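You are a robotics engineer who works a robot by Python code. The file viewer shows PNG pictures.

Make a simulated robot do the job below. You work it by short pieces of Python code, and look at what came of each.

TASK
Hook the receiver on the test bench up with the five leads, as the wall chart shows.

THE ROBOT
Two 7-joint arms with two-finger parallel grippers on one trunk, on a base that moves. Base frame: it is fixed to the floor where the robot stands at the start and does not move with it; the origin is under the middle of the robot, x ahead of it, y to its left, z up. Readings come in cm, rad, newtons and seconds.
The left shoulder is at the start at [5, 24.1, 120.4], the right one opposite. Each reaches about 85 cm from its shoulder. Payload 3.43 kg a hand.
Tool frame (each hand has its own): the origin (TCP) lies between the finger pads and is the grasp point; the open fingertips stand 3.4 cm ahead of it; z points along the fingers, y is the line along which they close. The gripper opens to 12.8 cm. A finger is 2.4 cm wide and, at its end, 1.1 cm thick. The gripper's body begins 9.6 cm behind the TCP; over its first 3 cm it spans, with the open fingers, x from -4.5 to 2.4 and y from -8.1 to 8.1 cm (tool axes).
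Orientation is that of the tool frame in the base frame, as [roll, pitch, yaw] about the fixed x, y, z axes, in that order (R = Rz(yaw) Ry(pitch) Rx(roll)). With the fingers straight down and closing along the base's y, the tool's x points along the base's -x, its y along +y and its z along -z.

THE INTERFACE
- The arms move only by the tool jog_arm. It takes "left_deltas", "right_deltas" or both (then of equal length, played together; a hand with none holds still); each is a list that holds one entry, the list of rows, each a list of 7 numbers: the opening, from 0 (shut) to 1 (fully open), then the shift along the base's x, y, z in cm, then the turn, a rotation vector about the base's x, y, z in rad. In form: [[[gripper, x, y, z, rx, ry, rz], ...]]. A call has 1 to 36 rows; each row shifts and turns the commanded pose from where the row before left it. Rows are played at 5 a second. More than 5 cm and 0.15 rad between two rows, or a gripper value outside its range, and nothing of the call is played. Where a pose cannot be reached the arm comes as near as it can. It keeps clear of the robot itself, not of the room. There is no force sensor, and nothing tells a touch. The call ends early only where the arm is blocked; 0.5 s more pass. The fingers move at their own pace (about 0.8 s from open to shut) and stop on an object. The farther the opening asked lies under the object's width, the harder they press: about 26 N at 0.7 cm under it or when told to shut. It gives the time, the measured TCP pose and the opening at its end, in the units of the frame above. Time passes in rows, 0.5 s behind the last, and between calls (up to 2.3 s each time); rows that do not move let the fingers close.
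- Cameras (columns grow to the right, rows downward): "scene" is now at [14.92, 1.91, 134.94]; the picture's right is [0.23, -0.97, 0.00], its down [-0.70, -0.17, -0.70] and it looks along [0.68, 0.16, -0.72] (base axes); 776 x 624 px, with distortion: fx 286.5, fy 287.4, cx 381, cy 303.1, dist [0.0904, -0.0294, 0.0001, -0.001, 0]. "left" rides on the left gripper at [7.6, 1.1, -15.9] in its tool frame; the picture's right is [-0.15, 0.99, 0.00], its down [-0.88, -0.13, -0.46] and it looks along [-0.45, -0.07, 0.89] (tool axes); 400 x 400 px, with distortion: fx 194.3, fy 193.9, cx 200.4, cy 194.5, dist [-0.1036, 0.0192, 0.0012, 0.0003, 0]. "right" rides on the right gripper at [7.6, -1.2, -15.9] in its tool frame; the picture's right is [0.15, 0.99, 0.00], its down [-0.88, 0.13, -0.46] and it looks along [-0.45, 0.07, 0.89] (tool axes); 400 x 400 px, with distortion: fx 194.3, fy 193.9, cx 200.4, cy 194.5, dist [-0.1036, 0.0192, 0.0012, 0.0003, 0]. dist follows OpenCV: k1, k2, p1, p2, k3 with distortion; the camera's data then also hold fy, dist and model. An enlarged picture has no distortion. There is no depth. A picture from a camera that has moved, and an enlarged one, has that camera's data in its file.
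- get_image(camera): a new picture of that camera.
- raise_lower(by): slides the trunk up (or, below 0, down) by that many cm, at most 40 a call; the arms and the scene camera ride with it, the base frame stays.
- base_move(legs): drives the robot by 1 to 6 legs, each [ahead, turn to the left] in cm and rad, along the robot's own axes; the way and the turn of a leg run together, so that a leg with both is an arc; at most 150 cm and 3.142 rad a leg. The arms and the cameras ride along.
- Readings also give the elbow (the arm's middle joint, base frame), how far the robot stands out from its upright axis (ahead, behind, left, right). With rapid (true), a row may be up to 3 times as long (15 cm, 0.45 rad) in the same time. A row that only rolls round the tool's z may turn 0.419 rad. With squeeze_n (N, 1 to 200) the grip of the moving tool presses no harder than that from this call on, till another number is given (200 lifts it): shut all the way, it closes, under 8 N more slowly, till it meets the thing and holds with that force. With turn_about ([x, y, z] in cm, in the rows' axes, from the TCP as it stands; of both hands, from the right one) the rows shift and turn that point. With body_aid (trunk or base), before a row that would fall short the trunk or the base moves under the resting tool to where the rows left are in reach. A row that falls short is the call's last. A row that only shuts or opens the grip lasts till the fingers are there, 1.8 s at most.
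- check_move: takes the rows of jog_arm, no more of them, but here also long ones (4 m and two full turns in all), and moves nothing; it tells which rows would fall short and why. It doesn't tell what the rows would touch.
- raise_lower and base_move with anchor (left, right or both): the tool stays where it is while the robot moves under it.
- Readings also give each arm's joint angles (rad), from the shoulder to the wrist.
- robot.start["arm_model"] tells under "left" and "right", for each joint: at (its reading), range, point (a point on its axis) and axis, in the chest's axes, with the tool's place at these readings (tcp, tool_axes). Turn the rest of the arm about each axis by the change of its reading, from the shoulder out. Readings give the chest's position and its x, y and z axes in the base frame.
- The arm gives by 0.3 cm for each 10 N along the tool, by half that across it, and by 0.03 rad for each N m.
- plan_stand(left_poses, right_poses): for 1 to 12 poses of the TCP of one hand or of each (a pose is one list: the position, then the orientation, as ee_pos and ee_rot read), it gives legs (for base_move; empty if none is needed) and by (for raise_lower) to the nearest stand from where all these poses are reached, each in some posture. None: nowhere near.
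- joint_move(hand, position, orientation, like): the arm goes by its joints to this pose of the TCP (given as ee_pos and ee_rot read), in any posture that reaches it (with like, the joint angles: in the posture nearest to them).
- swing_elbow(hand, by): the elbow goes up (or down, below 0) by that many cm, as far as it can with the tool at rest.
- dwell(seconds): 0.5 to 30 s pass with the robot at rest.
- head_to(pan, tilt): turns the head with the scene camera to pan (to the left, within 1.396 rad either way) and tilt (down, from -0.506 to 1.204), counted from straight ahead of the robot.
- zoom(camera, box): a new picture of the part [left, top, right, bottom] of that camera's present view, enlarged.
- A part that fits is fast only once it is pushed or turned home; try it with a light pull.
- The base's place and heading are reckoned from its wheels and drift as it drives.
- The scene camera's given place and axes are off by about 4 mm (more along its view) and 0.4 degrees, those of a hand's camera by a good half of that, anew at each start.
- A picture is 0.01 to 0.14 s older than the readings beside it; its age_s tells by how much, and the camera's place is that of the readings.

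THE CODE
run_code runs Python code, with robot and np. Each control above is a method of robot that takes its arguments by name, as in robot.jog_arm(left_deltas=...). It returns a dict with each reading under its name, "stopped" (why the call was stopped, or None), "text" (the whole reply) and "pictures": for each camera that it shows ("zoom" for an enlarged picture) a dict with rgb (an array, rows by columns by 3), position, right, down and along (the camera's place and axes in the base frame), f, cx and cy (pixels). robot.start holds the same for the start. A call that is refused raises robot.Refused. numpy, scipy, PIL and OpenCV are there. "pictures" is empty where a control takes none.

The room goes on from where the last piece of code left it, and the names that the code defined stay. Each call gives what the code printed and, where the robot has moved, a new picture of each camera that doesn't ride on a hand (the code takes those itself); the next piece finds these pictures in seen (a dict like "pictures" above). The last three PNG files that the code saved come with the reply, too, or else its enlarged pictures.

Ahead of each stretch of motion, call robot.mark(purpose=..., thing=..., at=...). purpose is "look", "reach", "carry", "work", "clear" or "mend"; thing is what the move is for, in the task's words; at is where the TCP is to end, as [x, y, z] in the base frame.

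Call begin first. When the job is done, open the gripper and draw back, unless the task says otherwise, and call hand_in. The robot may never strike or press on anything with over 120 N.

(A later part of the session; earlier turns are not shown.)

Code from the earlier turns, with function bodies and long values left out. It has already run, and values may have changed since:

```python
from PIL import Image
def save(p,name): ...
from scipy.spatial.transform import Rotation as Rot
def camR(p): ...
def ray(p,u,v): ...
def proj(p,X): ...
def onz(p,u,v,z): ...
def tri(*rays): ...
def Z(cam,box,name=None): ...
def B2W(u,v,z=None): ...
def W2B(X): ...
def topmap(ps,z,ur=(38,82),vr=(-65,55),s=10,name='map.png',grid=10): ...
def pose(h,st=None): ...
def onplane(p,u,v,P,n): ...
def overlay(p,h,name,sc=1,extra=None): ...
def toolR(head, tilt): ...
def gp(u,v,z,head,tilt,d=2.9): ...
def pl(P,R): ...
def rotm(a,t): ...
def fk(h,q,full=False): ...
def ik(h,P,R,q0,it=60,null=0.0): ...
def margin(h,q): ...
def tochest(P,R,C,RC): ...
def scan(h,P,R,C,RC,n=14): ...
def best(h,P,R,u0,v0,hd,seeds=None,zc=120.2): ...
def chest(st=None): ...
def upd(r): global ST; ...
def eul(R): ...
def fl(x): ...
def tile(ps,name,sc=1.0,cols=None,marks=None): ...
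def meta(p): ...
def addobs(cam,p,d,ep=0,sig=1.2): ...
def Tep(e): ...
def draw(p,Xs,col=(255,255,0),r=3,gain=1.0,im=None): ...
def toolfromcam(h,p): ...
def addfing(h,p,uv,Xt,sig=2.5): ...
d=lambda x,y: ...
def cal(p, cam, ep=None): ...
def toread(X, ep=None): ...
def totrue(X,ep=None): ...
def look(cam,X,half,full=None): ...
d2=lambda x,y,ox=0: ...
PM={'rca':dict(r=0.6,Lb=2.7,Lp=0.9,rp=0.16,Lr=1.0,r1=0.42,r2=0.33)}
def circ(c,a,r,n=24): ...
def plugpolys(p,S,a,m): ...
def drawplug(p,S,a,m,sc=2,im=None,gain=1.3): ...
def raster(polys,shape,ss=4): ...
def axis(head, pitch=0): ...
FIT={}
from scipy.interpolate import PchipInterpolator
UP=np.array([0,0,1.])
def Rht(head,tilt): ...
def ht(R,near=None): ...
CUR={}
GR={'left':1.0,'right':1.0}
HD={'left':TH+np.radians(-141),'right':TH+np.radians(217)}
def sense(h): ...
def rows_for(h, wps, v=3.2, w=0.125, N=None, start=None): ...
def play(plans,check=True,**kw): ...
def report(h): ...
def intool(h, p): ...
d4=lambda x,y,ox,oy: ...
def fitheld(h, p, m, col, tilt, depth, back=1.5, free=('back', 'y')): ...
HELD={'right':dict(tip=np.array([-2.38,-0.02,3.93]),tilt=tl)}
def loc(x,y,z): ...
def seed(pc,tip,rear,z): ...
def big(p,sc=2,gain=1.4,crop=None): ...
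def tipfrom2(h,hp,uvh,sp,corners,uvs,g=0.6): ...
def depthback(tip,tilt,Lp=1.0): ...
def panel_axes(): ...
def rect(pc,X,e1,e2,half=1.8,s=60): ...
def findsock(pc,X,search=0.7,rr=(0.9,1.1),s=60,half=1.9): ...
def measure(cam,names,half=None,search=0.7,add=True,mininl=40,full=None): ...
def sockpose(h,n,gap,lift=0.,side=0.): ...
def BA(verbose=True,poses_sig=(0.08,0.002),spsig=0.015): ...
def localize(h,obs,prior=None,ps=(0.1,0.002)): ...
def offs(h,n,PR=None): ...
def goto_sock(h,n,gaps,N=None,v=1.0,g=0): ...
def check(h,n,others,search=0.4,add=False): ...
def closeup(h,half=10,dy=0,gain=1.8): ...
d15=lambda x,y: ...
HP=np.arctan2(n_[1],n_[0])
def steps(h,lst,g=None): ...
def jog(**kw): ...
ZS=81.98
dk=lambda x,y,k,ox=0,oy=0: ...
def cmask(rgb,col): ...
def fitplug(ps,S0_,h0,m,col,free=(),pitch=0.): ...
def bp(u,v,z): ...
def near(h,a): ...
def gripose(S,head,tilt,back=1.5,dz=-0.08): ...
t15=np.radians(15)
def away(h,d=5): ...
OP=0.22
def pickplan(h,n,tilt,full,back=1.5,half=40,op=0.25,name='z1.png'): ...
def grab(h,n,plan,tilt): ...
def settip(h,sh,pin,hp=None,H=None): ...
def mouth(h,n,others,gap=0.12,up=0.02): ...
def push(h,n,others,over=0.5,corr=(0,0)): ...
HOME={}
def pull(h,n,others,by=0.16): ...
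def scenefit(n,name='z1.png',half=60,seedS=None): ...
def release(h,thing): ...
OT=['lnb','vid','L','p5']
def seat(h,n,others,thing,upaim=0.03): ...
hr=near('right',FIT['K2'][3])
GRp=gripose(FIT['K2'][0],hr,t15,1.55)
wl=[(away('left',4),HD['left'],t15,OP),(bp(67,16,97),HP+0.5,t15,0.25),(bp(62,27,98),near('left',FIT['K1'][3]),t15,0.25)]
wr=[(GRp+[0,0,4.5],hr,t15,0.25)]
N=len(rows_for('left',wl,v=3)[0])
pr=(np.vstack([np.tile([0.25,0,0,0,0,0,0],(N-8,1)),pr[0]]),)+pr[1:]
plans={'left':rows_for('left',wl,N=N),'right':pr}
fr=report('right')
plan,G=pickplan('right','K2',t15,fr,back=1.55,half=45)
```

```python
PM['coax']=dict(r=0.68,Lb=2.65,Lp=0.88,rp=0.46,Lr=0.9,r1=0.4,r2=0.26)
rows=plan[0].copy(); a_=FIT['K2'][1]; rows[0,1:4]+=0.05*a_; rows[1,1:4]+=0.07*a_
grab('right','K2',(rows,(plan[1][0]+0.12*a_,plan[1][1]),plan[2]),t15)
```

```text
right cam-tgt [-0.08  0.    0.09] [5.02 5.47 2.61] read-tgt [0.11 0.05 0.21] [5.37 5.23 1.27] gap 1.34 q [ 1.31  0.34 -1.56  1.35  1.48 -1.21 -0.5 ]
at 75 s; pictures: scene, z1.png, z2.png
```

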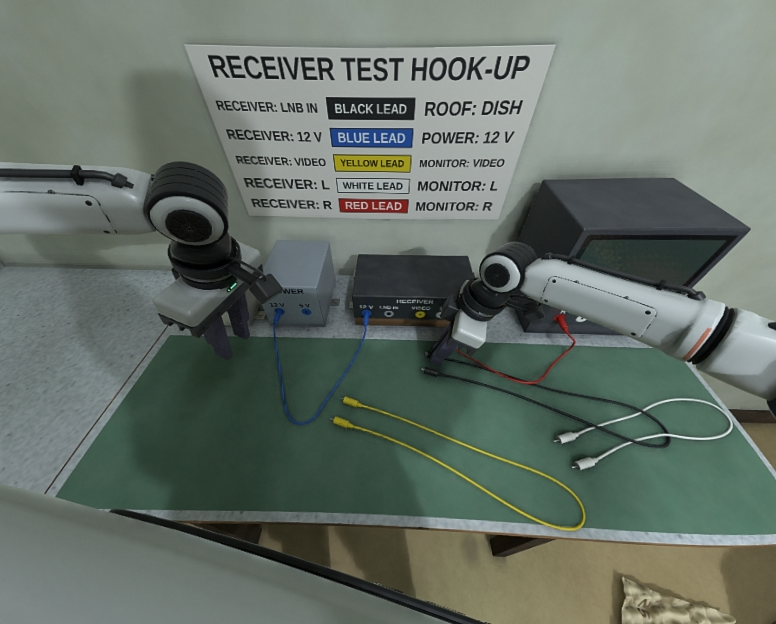

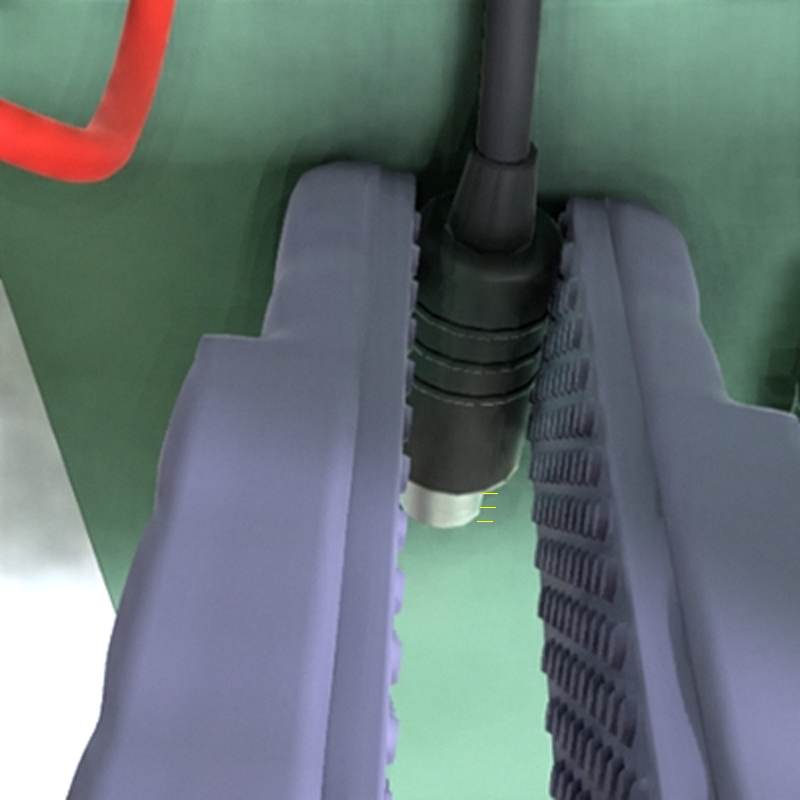

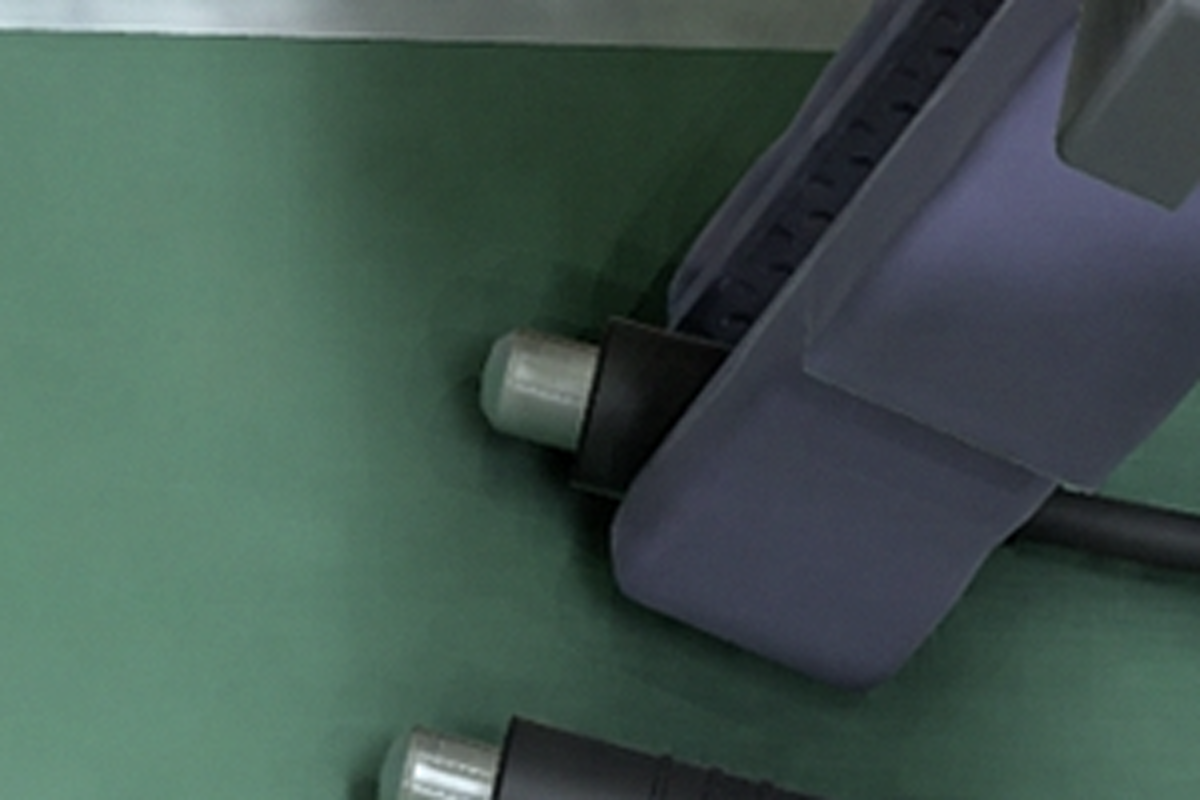

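```python
PM['coax']['r']=0.71; H=HELD['right']; H['m']=PM['coax']; H['dep']=0.71-1.1*np.sin(t15)-0.02
settip('right',(457,493),(439,527))
P=CUR['right'][0]; h0=HD['right']; hp_=near('right',HP); print(h0,hp_)
wr=[(P+[0,0.4,3.0],h0-0.05,t15,0),(sockpose('right','lnb',4.6,1.0,3.5),hp_+0.5,t15,0),(sockpose('right','lnb',2.4,0.2,0.3),hp_+0.04,t15,0),(sockpose('right','lnb',1.2),hp_,t15,0)]
plan=rows_for('right',wr,v=2.2); print(W2B(P+np.cumsum(plan[0][:,1:4],0))); c=robot.check_move(right_deltas=[plan[0].tolist()])['text']; print(c)
if 'every row' in c:
    robot.mark(purpose='carry',thing='black lead to RECEIVER LNB IN',at=fl(sockpose('right','lnb',-0.9)))
    play({'right':plan},check=False)
    i1,M2,T1=check('right','lnb',['lnb','vid','L','p5'],search=0.5)
    tile([i1],'z1.png'); tile(M2[0],'z2.png')
```

```text
back 1.51 tip [-2.41  0.03  3.63] pin end seen at 1.13
1.5424003037122214 0.24422722956765064
[[68.46 -9.6  86.03]
 [68.5  -9.47 87.42]
 [68.58 -9.12 88.78]
 [68.6  -8.4  89.5 ]
 [68.57 -7.34 90.11]
 [68.52 -6.06 90.6 ]
 [68.49 -4.69 90.96]
 [68.53 -3.38 91.19]
 [68.69 -2.24 91.29]
 [68.99 -1.31 91.23]
 [69.46 -0.47 91.05]
 [70.08  0.3  90.79]
 [70.85  1.01 90.52]
 [71.75  1.32 90.35]
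 [72.16  1.39 90.29]]
every row is in reach
right cam-tgt [0.09 0.03 0.  ] [-6.98 -8.33 -2.12] read-tgt [-0.    0.06 -0.13] [-7.97 -6.31 -3.14] gap 1.34 q [ 1.39 -0.1  -1.57  1.14  1.16 -1.39  1.07]
right lnb off right,up [-0.01  0.01] r 1.059 37
right vid off right,up [0.03 0.  ] r 1.071 72
right L off right,up [ 0.03 -0.01] r 1.067 72
right p5 off right,up [-0.16  0.  ] r 1.065 72
  localize right [ 0.16 -0.   -0.05] [-2.34 -0.67 -0.36] px [ 1.08  0.04  0.28  0.21 -0.76  0.4  -1.02 -0.49]
>> right gap,right,up [ 1.    0.05 -0.08]  aimed [ 1.2  0.  -0. ]
at 78 s; pictures: scene, z1.png, z2.png
```

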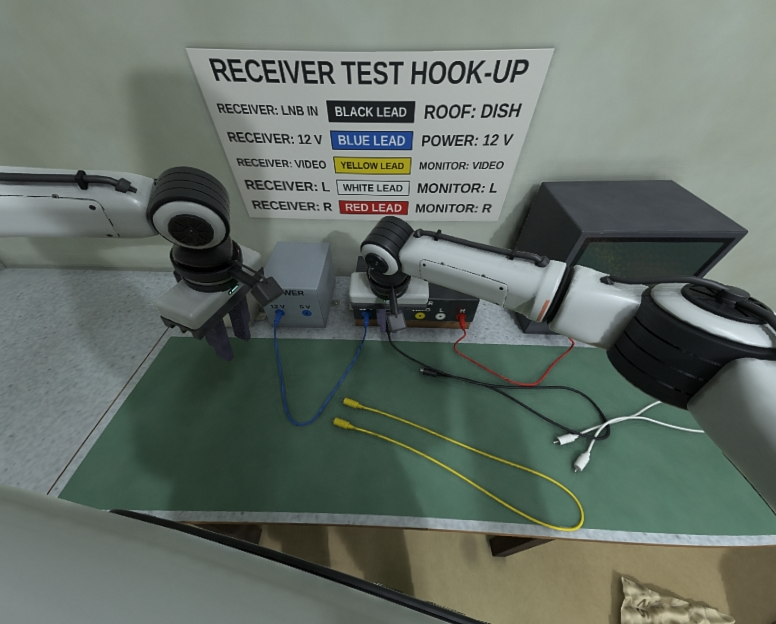

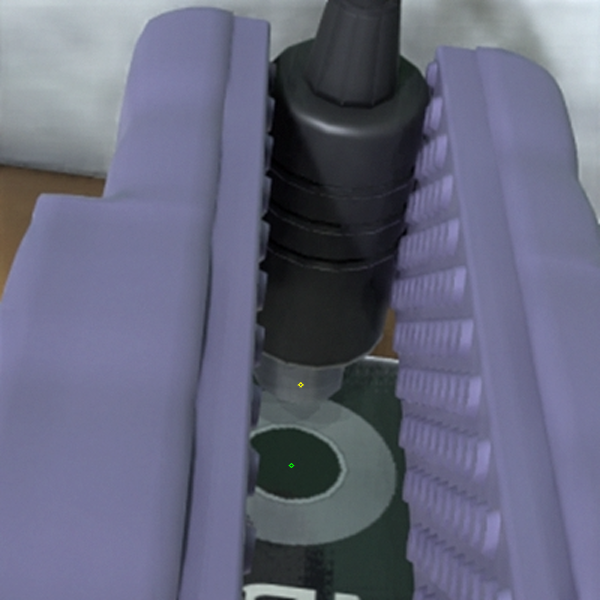

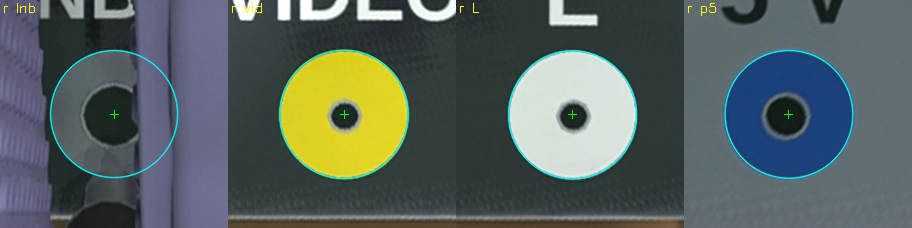

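```python
robot.mark(purpose='work',thing='black lead into RECEIVER LNB IN',at=fl(sockpose('right','lnb',-0.9)))
OT=['vid','L','p5']
T1=mouth('right','lnb',OT,gap=0.15,up=0.0)
_=Z('scene',[380,320,640,500],'z2.png')
```

```text
right cam-tgt [-0.1   0.04  0.07] [-0.26  3.27 -1.27] read-tgt [-0.11  0.04  0.15] [ 0.58  4.06 -3.23] gap 1.34 q [ 1.39 -0.12 -1.56  1.08  1.18 -1.38  1.03]
right vid off right,up [ 0.01 -0.14] r 1.075 72
right L off right,up [ 0.04 -0.16] r 1.069 72
right p5 off right,up [-0.19 -0.13] r 1.066 72
  localize right [0.08 0.   0.02] [-0.63 -0.27  0.22] px [ 0.27 -0.14 -0.23  0.44 -0.17 -0.11]
>> right gap,right,up [ 0.14 -0.02  0.09]  aimed [0.15 0.   0.  ]
at 79 s; pictures: scene, z1.png, z2.png
```

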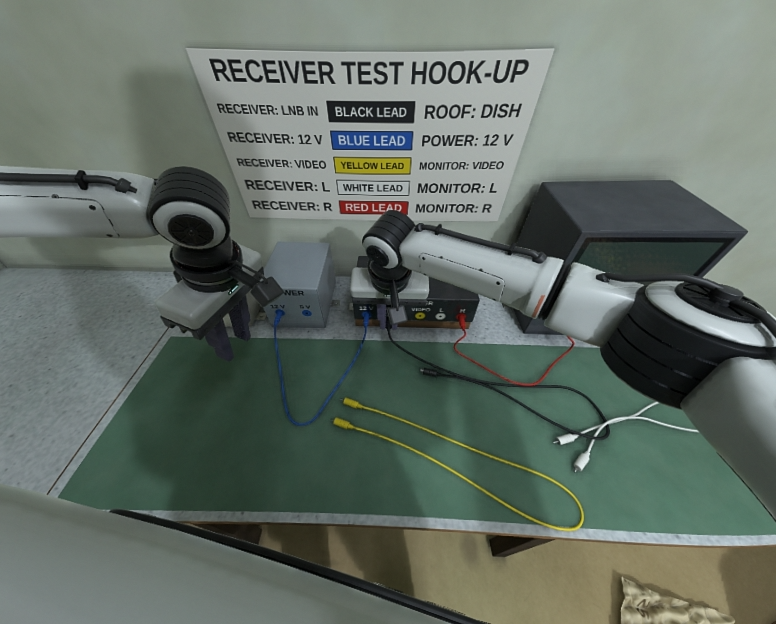

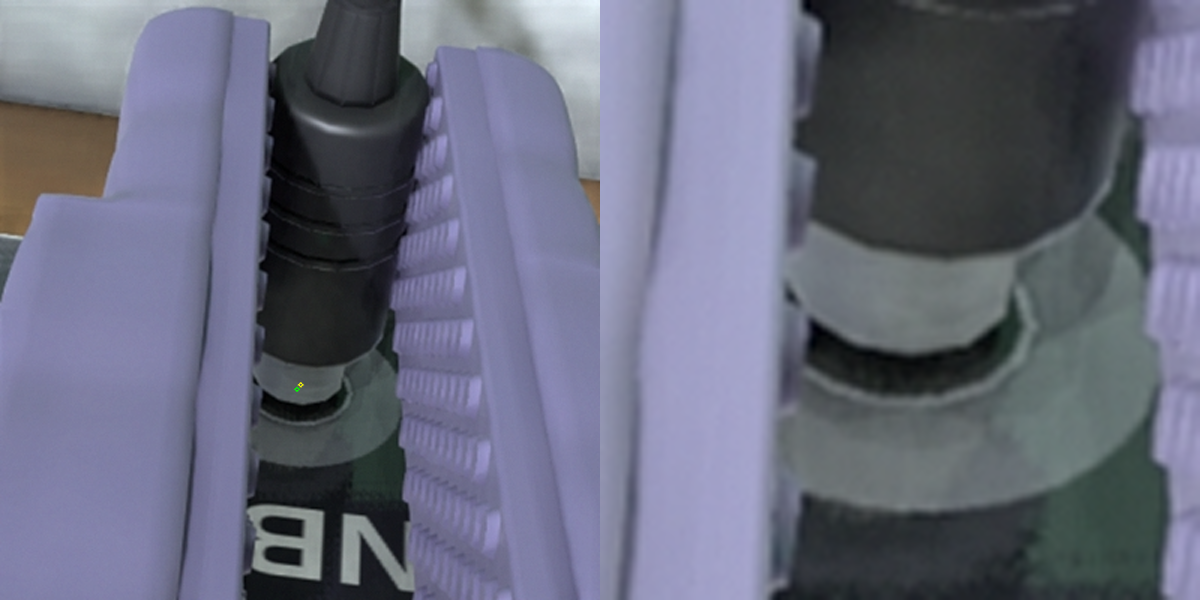

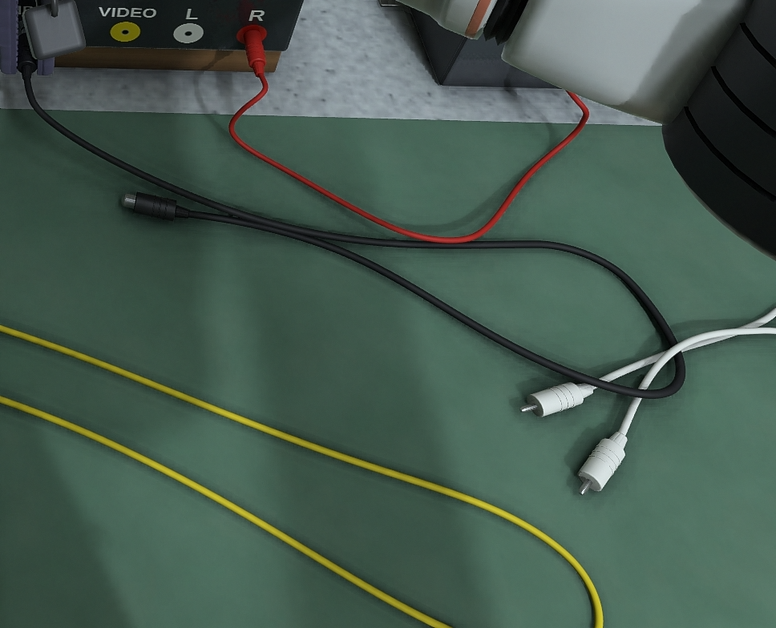

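```python
seat('right','lnb',OT,'black plug',upaim=0.03)
```

```text
right cam-tgt [-0.38 -0.01  0.1 ] [-0.76  3.33  0.3 ] read-tgt [-0.38 -0.02  0.05] [-0.1   6.73  0.05] gap 1.34 q [ 1.39 -0.13 -1.55  1.05  1.18 -1.38  1.01]
right vid off right,up [-0.03 -0.03] r 1.069 72
right L off right,up [-0.02 -0.04] r 1.066 72
right p5 off right,up [-0.12 -0.03] r 1.062 72
  localize right [-0.06 -0.04  0.02] [-0.31 -0.02  0.36] px [ 0.1  -0.24 -0.28  0.25  0.14 -0.16]
>> right gap,right,up [-0.12 -0.03  0.09]  aimed [-0.45  0.    0.03]
NOT ENTERING
not home yet
at 80 s; pictures: scene, z1.png
```

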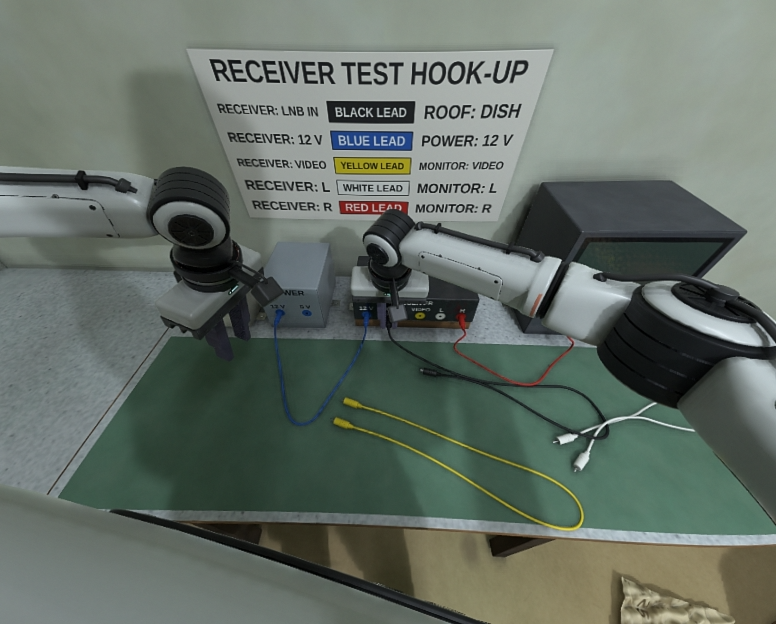

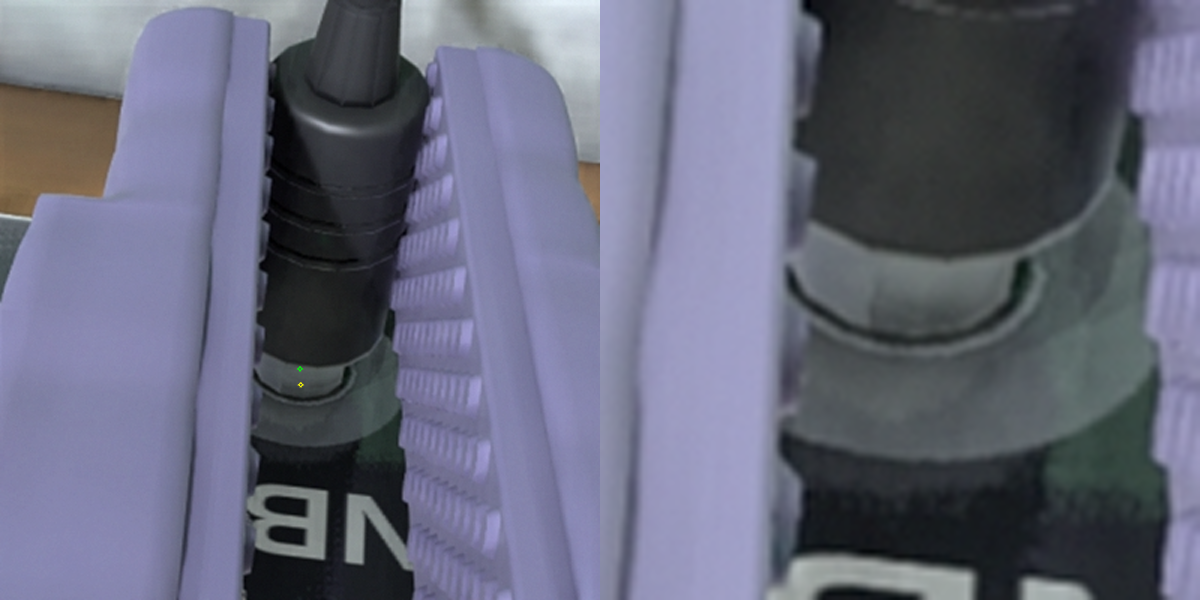

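```python
def more(h,n,others,d,corr=(0,0)):
    jog(**{h:steps(h,[(d*0.25,corr[0],corr[1]),(d*0.45,0,0),(d*0.3,0,0)])})
    i2,M,T=check(h,n,others); HOME[h]=(offs(h,n),offs(h,n,T)); c2,_,_=closeup(h); tile([i2,c2],'z1.png'); CUR[h]=T; HOME[h+'c']=c2
more('right','lnb',OT,0.5,corr=(-0.02,0.04))
```

```text
right cam-tgt [-0.47 -0.06  0.08] [-5.06 12.61  0.2 ] read-tgt [-0.62 -0.04  0.13] [-4.77 12.79 -1.75] gap 1.34 q [ 1.39 -0.14 -1.55  1.02  1.19 -1.38  0.99]
right vid off right,up [-0.06  0.09] r 1.061 72
right L off right,up [-0.08  0.08] r 1.057 72
right p5 off right,up [0.06 0.1 ] r 1.054 72
  localize right [-0.17 -0.08 -0.02] [-0.62  0.06  0.81] px [ 0.06 -0.25 -0.35  0.19  0.29 -0.48]
>> right gap,right,up [-0.38 -0.03  0.09]  aimed [-0.95 -0.02  0.07]
at 81 s; pictures: scene, z1.png
```

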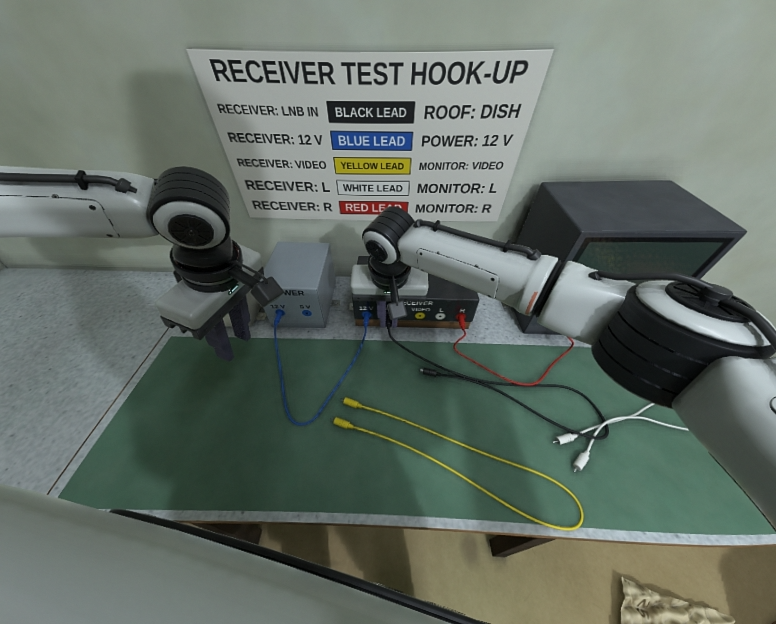

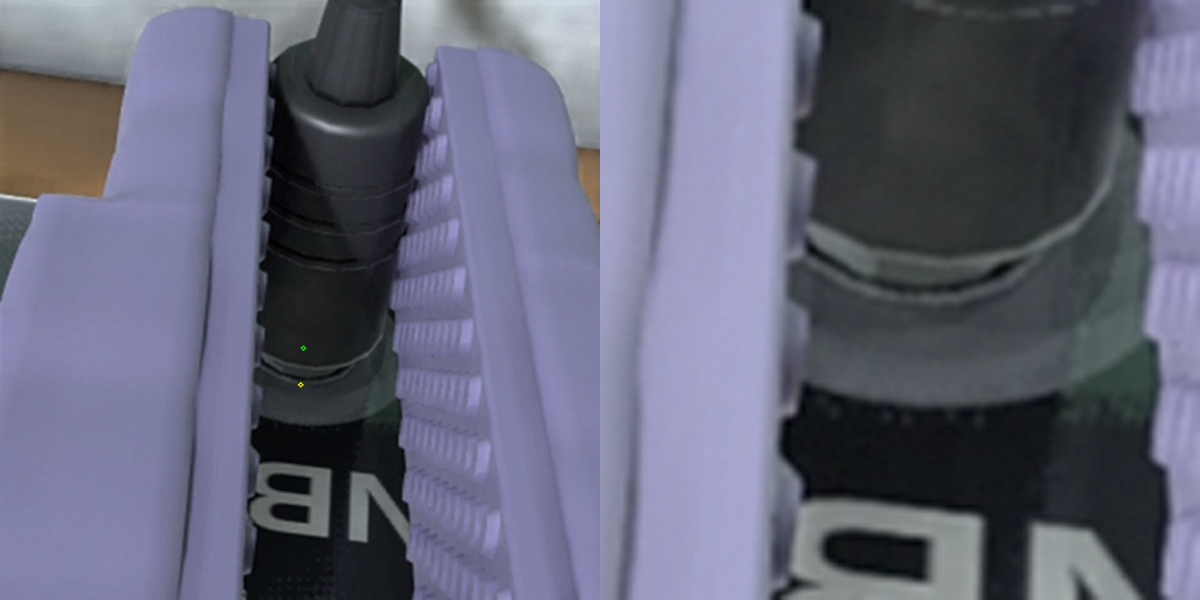

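```python
more('right','lnb',OT,0.7,corr=(0,0.02))
```

```text
right cam-tgt [-0.9  -0.15  0.06] [-6.87 18.26  0.69] read-tgt [-0.9  -0.    0.06] [-5.52 19.82 -0.5 ] gap 1.34 q [ 1.39 -0.16 -1.54  0.97  1.2  -1.38  0.96]
right vid off right,up [-0.01 -0.1 ] r 1.073 72
right L off right,up [ 0.02 -0.11] r 1.069 72
right p5 off right,up [-0.19 -0.08] r 1.066 72
  localize right [-0.2  -0.14 -0.02] [-1.05  0.    0.94] px [ 0.28 -0.16 -0.68  0.14  0.28 -0.66]
>> right gap,right,up [-0.79 -0.03  0.07]  aimed [-1.65 -0.02  0.09]
at 82 s; pictures: scene, z1.png
```

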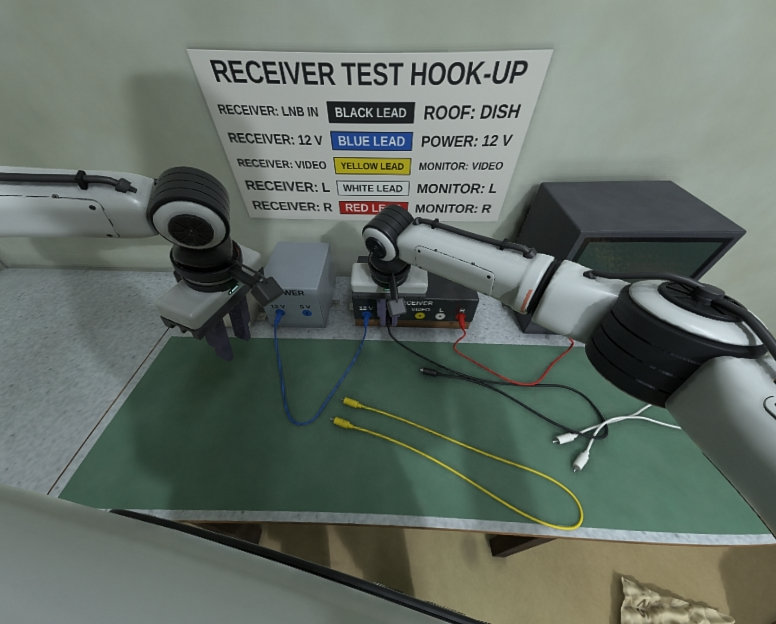

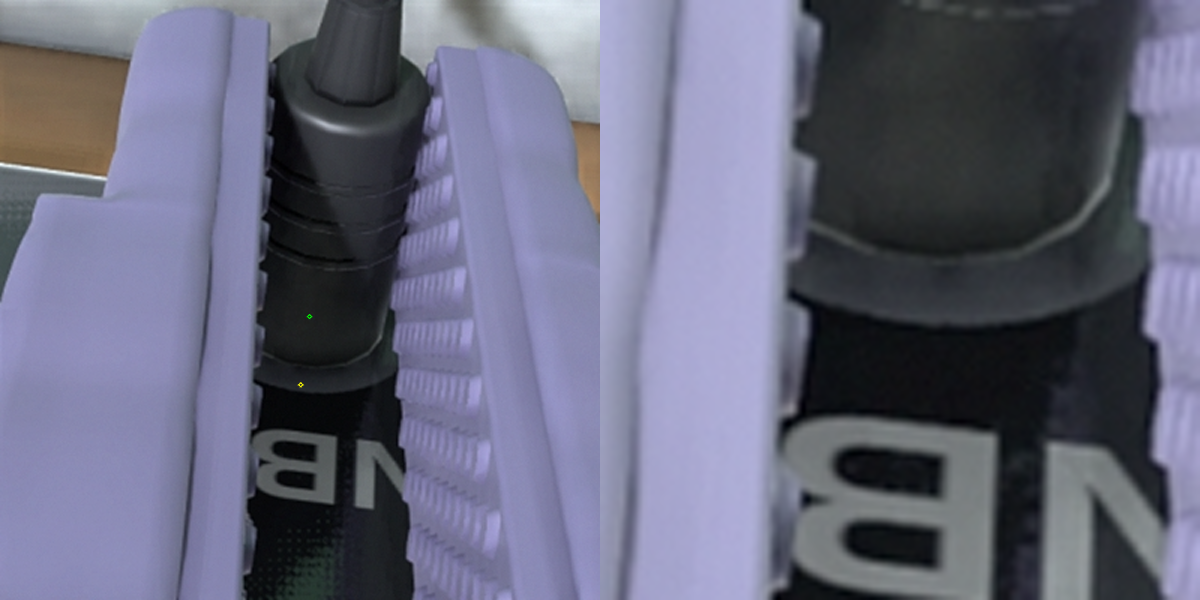

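```python
c0=HOME['rightc']; d0=HOME['right'][0][0]
more('right','lnb',OT,0.15); print('went on by',d0-HOME['right'][0][0])
if d0-HOME['right'][0][0]<0.05:
    robot.mark(purpose='work',thing='light pull on the black plug',at=fl(sockpose('right','lnb',-0.65)))
    print('PULL moved',pull('right','lnb',OT,by=0.18))
_=Z('scene',[395,340,495,420],'z3.png')
```

```text
right cam-tgt [-1.04 -0.08  0.17] [-10.61  26.31   2.27] read-tgt [-1.   -0.02  0.05] [-9.34 27.11  0.02] gap 1.35 q [ 1.39 -0.17 -1.54  0.95  1.2  -1.38  0.95]
right vid off right,up [-0.1   0.01] r 1.073 72
right L off right,up [-0.08  0.01] r 1.068 72
right p5 off right,up [-0.36 -0.05] r 1.072 72
  localize right [-0.23 -0.18 -0.06] [-0.76  0.15  0.3 ] px [ 0.28 -0.29 -0.69 -0.06  0.19 -0.48]
>> right gap,right,up [-0.81 -0.03  0.04]  aimed [-1.8  -0.02  0.09]
went on by 0.021233600921912066
right cam-tgt [ 0.04  0.05 -0.02] [-0.76  0.75  2.82] read-tgt [ 0.05  0.14 -0.02] [2.04 2.11 1.31] gap 1.34 q [ 1.39 -0.14 -1.55  1.02  1.18 -1.37  0.99]
right vid off right,up [ 0.01 -0.08] r 1.070 72
right L off right,up [ 0.03 -0.08] r 1.064 72
right p5 off right,up [-0.28 -0.17] r 1.073 72
  localize right [ 0.14 -0.01 -0.04] [-0.46 -0.22 -0.58] px [ 0.35 -0.16 -0.18  0.27 -0.45  0.12]
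>> right gap,right,up [-0.8  -0.03  0.04]  aimed [-0.63 -0.02  0.09]
PULL moved 0.008113432037781143
at 83 s; pictures: scene, z1.png, z2.png, z3.png
```

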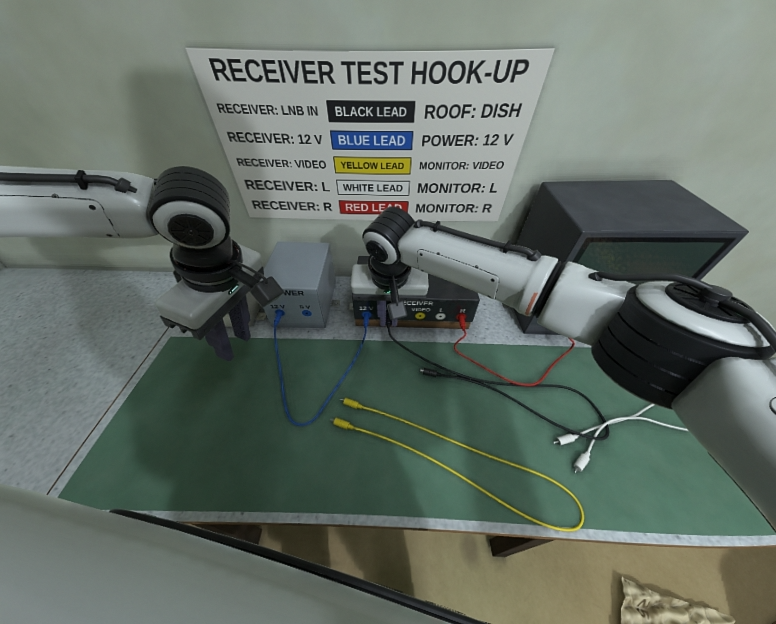

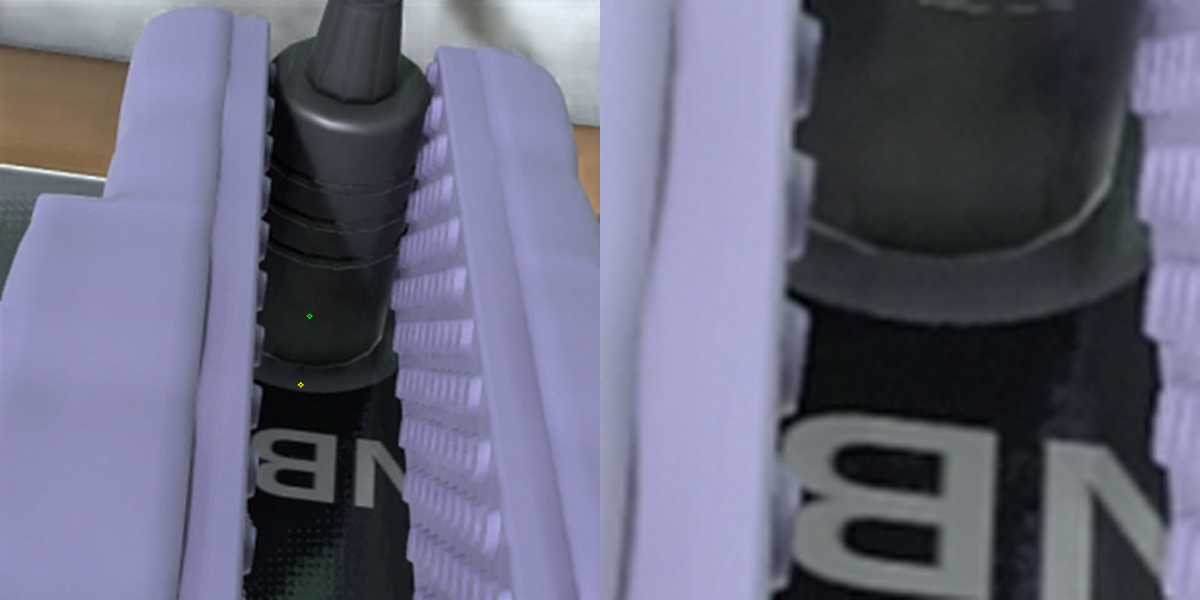

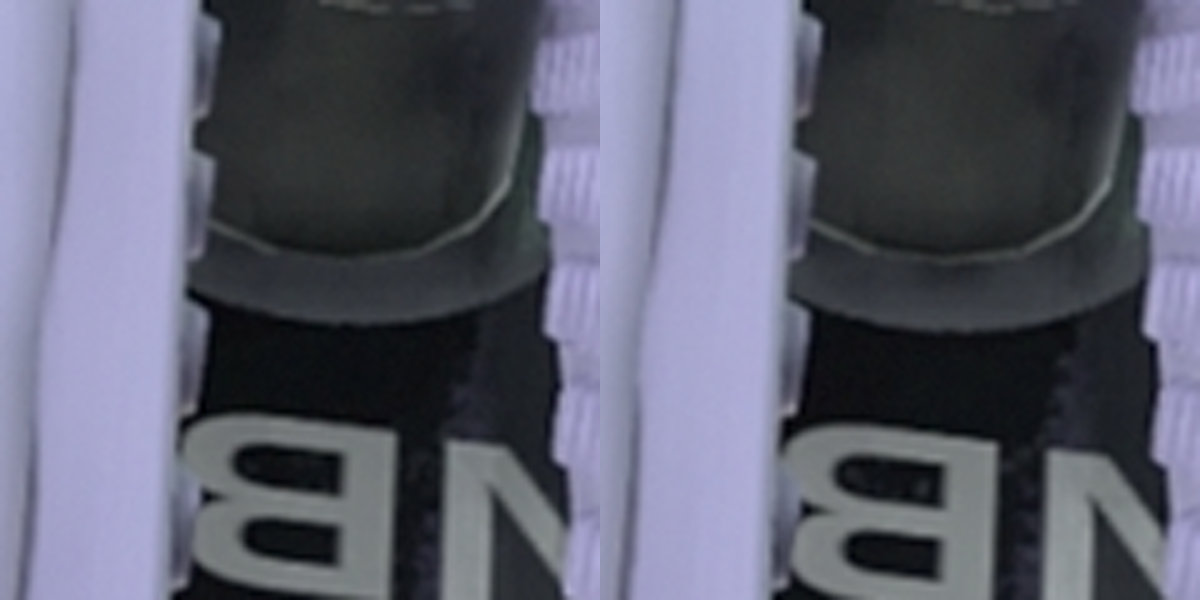

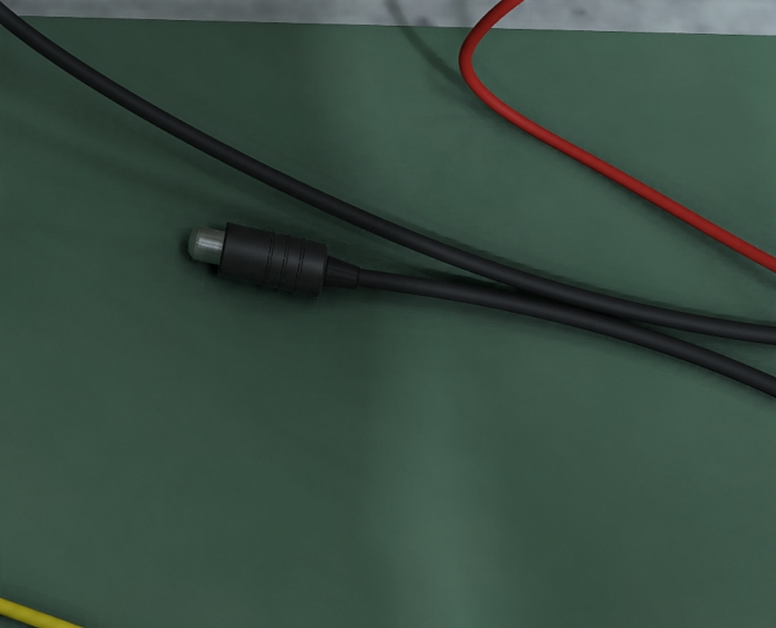

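```python
PM['coax']['Lp']=0.82
_=scenefit('K1',name='z3.png')
def body_pts(P,R):
    pts=[[x,y,z] for x in (-2.4,2.4) for y in (-7.5,0,7.5) for z in (-9.6,-14)]+[[0,0,3.4],[0,0,-3],[-4.5,0,-11],[9.5,0,-17],[7.6,0,-15],[4,0,-23.6],[-4,0,-23.6],[0,4.5,-23.6],[0,-4.5,-23.6],[0,0,-28]]
    return np.array(pts)@R.T+P
def trace(h,rows):
    P,R=CUR[h]; out=[]
    for r in rows: P=P+r[1:4]; R=Rot.from_rotvec(r[4:]).as_matrix()@R; out.append((P,R))
    return out
def mindist(plans):
    n=len(list(plans.values())[0][0]); tr={h:trace(h,plans[h][0]) if h in plans else [CUR[h]]*n for h in ('left','right')}
    return np.array([np.linalg.norm(body_pts(*a)[:,None]-body_pts(*b)[None],axis=-1).min() for a,b in zip(tr['left'],tr['right'])])
def pad(plan,before=0,after=0,g0=None):
    r=plan[0]; return (np.vstack([np.tile([r[0,0] if g0 is None else g0,0,0,0,0,0,0],(before,1)),r,np.tile([r[-1,0],0,0,0,0,0,0],(after,1))]),)+plan[1:]
OPK=0.24
GR['right']=OPK; sense('left')
hl=near('left',FIT['K1'][3]); GL=gripose(FIT['K1'][0],hl,t15,1.5)
t10=np.radians(8)
wr=[(away('right',4),HD['right'],t15,OPK),(bp(66,-14,98),HP+0.5,t15,0.25),(bp(56,-42,95),HP+np.radians(95),t10,0.25)]
wl=[(bp(63,8,97),hl,t15,0.22),(GL+[0,0,5],hl,t15,0.2)]
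pr=rows_for('right',wr,v=3.3); N=len(pr[0]); pl_=rows_for('left',wl,v=3.3); k=N+1-len(pl_[0])
plans={'right':pad(pr,0,1),'left':pad(pl_,k,0,0.25)}
print(N,k,mindist(plans)); print(robot.check_move(left_deltas=[plans['left'][0].tolist()],right_deltas=[plans['right'][0].tolist()])['text'])
```

```text
K1 scene [65.54 -6.08 82.69] moved [0.   0.18 0.  ] head 76.34396577739892 2.855010432055328
21 9 [11.43 11.06 10.81 10.71 12.18 15.22 18.34 21.32 23.97 25.94 26.62 26.03 25.62 25.4  25.34 24.78 23.71 22.74 21.93 20.38 19.21 18.69]
every row is in reach
at 83 s; pictures: scene, z3.png
```

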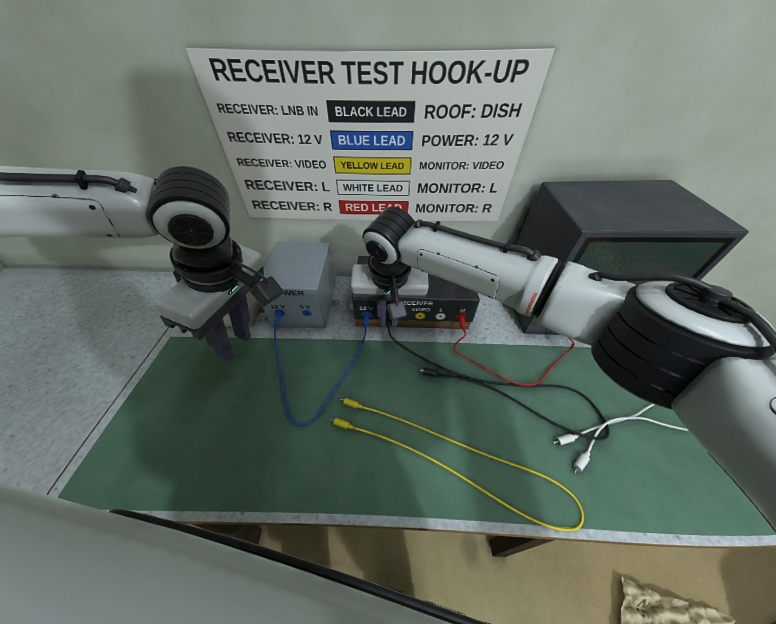

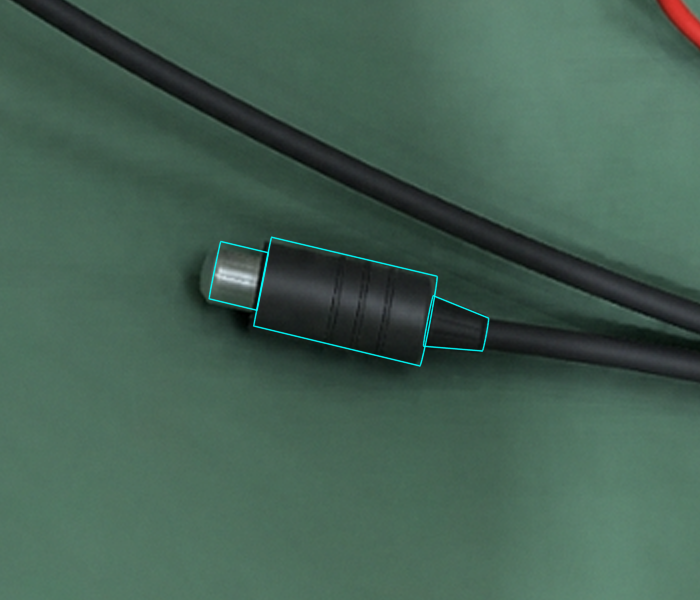

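```python
sK=Z('scene',[395,340,495,420]); sKc=cal(sK,'scene')
robot.mark(purpose='clear',thing='black lead',at=fl(away('right',4))); jog(right=[[OPK,0,0,0,0,0,0]])
robot.mark(purpose='reach',thing='black lead',at=fl(GL))
play(plans,check=False); fl_=report('left'); fr=report('right')
plan,G=pickplan('left','K1',t15,fl_,back=1.5,half=50,op=0.18)
lK=look('left',FIT['K1'][0]-1.3*FIT['K1'][1],50,fl_); lKc=cal(lK,'left')
Image.fromarray(big(fr,2.2,1.1)).save('z2.png')
```

```text
left cam-tgt [-0.16 -0.04  0.04] [ 0.3  -0.29  8.28] read-tgt [-0.15  0.09  0.13] [-0.78 -1.55  6.5 ] gap 2.97 q [ 1.64 -0.1  -1.91  1.16  1.68 -1.53  2.78]
right cam-tgt [ 0.04 -0.12 -0.11] [-4.51  1.2  -2.53] read-tgt [ 0.01  0.11 -0.09] [-7.1   0.29 -3.35] gap 3.12 q [ 1.43  1.15 -1.44  1.64  1.65 -1.55 -1.37]
K1 hand cam [65.38 -6.2  82.69] moved [-0.13 -0.15  0.  ] head 77.58749519837733 1.2435294209784051
at 89 s; pictures: scene, z1.png, z2.png
```

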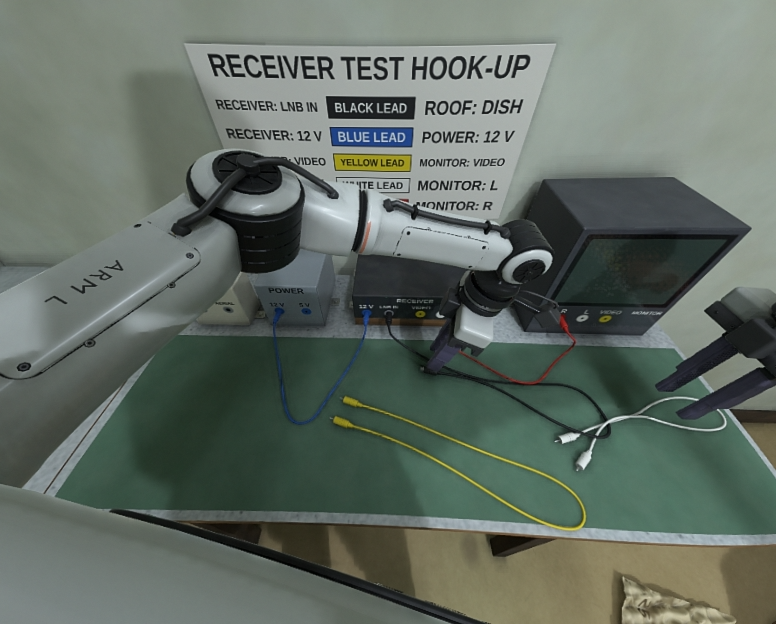

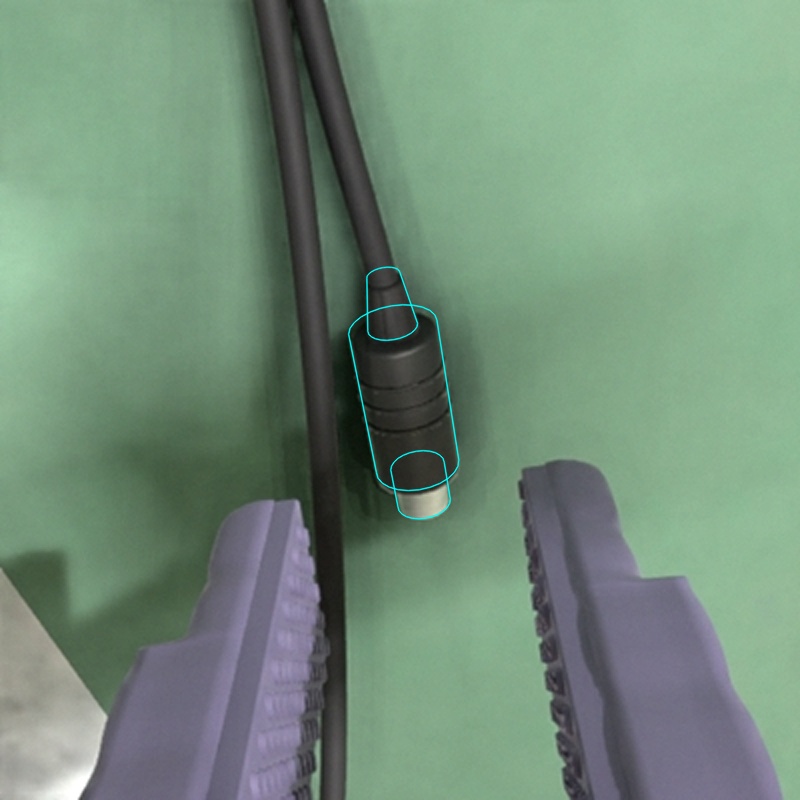

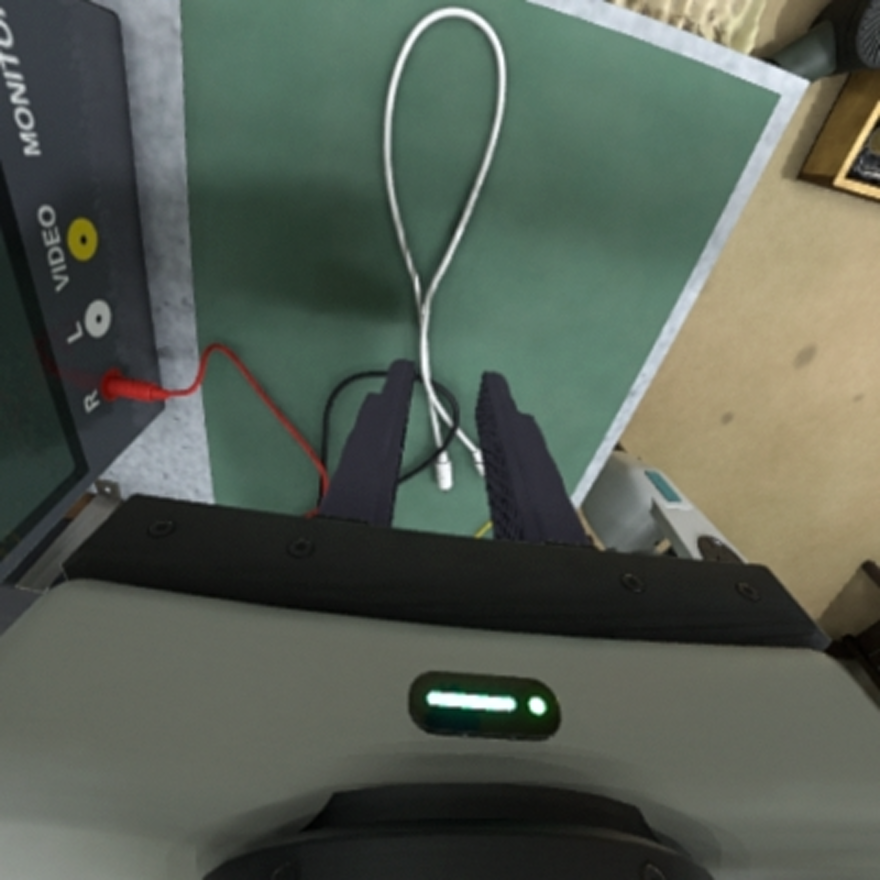

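```python
def curve3d(pa,ptsA,pb,ptsB):
    B=np.array(ptsB,float); t=np.arange(len(B)); tt=np.linspace(0,len(B)-1,200); Bi=PchipInterpolator(t,B)(tt); rb=[ray(pb,*b) for b in Bi]; out=[]
    for a_ in ptsA:
        ra=ray(pa,*a_); es=[tri(ra,r) for r in rb]; i=int(np.argmin([e[1][0] for e in es])); out.append(np.r_[es[i][0],es[i][1][0]])
    return np.array(out)
Cv=curve3d(sKc,[(100,86),(150,115),(200,141),(250,167),(300,191),(350,213),(400,234),(500,271)],lKc,[d2(*p) for p in [(272,0),(290,130),(305,260),(316,370),(324,470),(330,600),(333,790)]])
S,a_,_,h_=FIT['K1']; rt=np.cross(a_,UP)
print('along, right(far), height above mat, err'); print(np.c_[(Cv[:,:3]-S)@a_,(Cv[:,:3]-S)@rt,Cv[:,2]-ZS,Cv[:,3]])
wr_=Z('right',[165,120,245,230]); Image.fromarray(big(wr_,2,1.1)).save('z1.png'); sw=Z('scene',[540,390,670,490],'z2.png')
```

```text
along, right(far), height above mat, err
[[ 4.11  2.14  3.86  0.01]
 [ 2.68  1.9   3.34  0.01]
 [ 1.28  1.66  2.99  0.01]
 [-0.12  1.43  2.64  0.  ]
 [-1.49  1.24  2.31  0.  ]
 [-2.86  1.09  2.03  0.  ]
 [-4.21  0.96  1.76  0.01]
 [-6.87  0.75  1.36  0.  ]]
at 89 s; pictures: z1.png, z2.png
```

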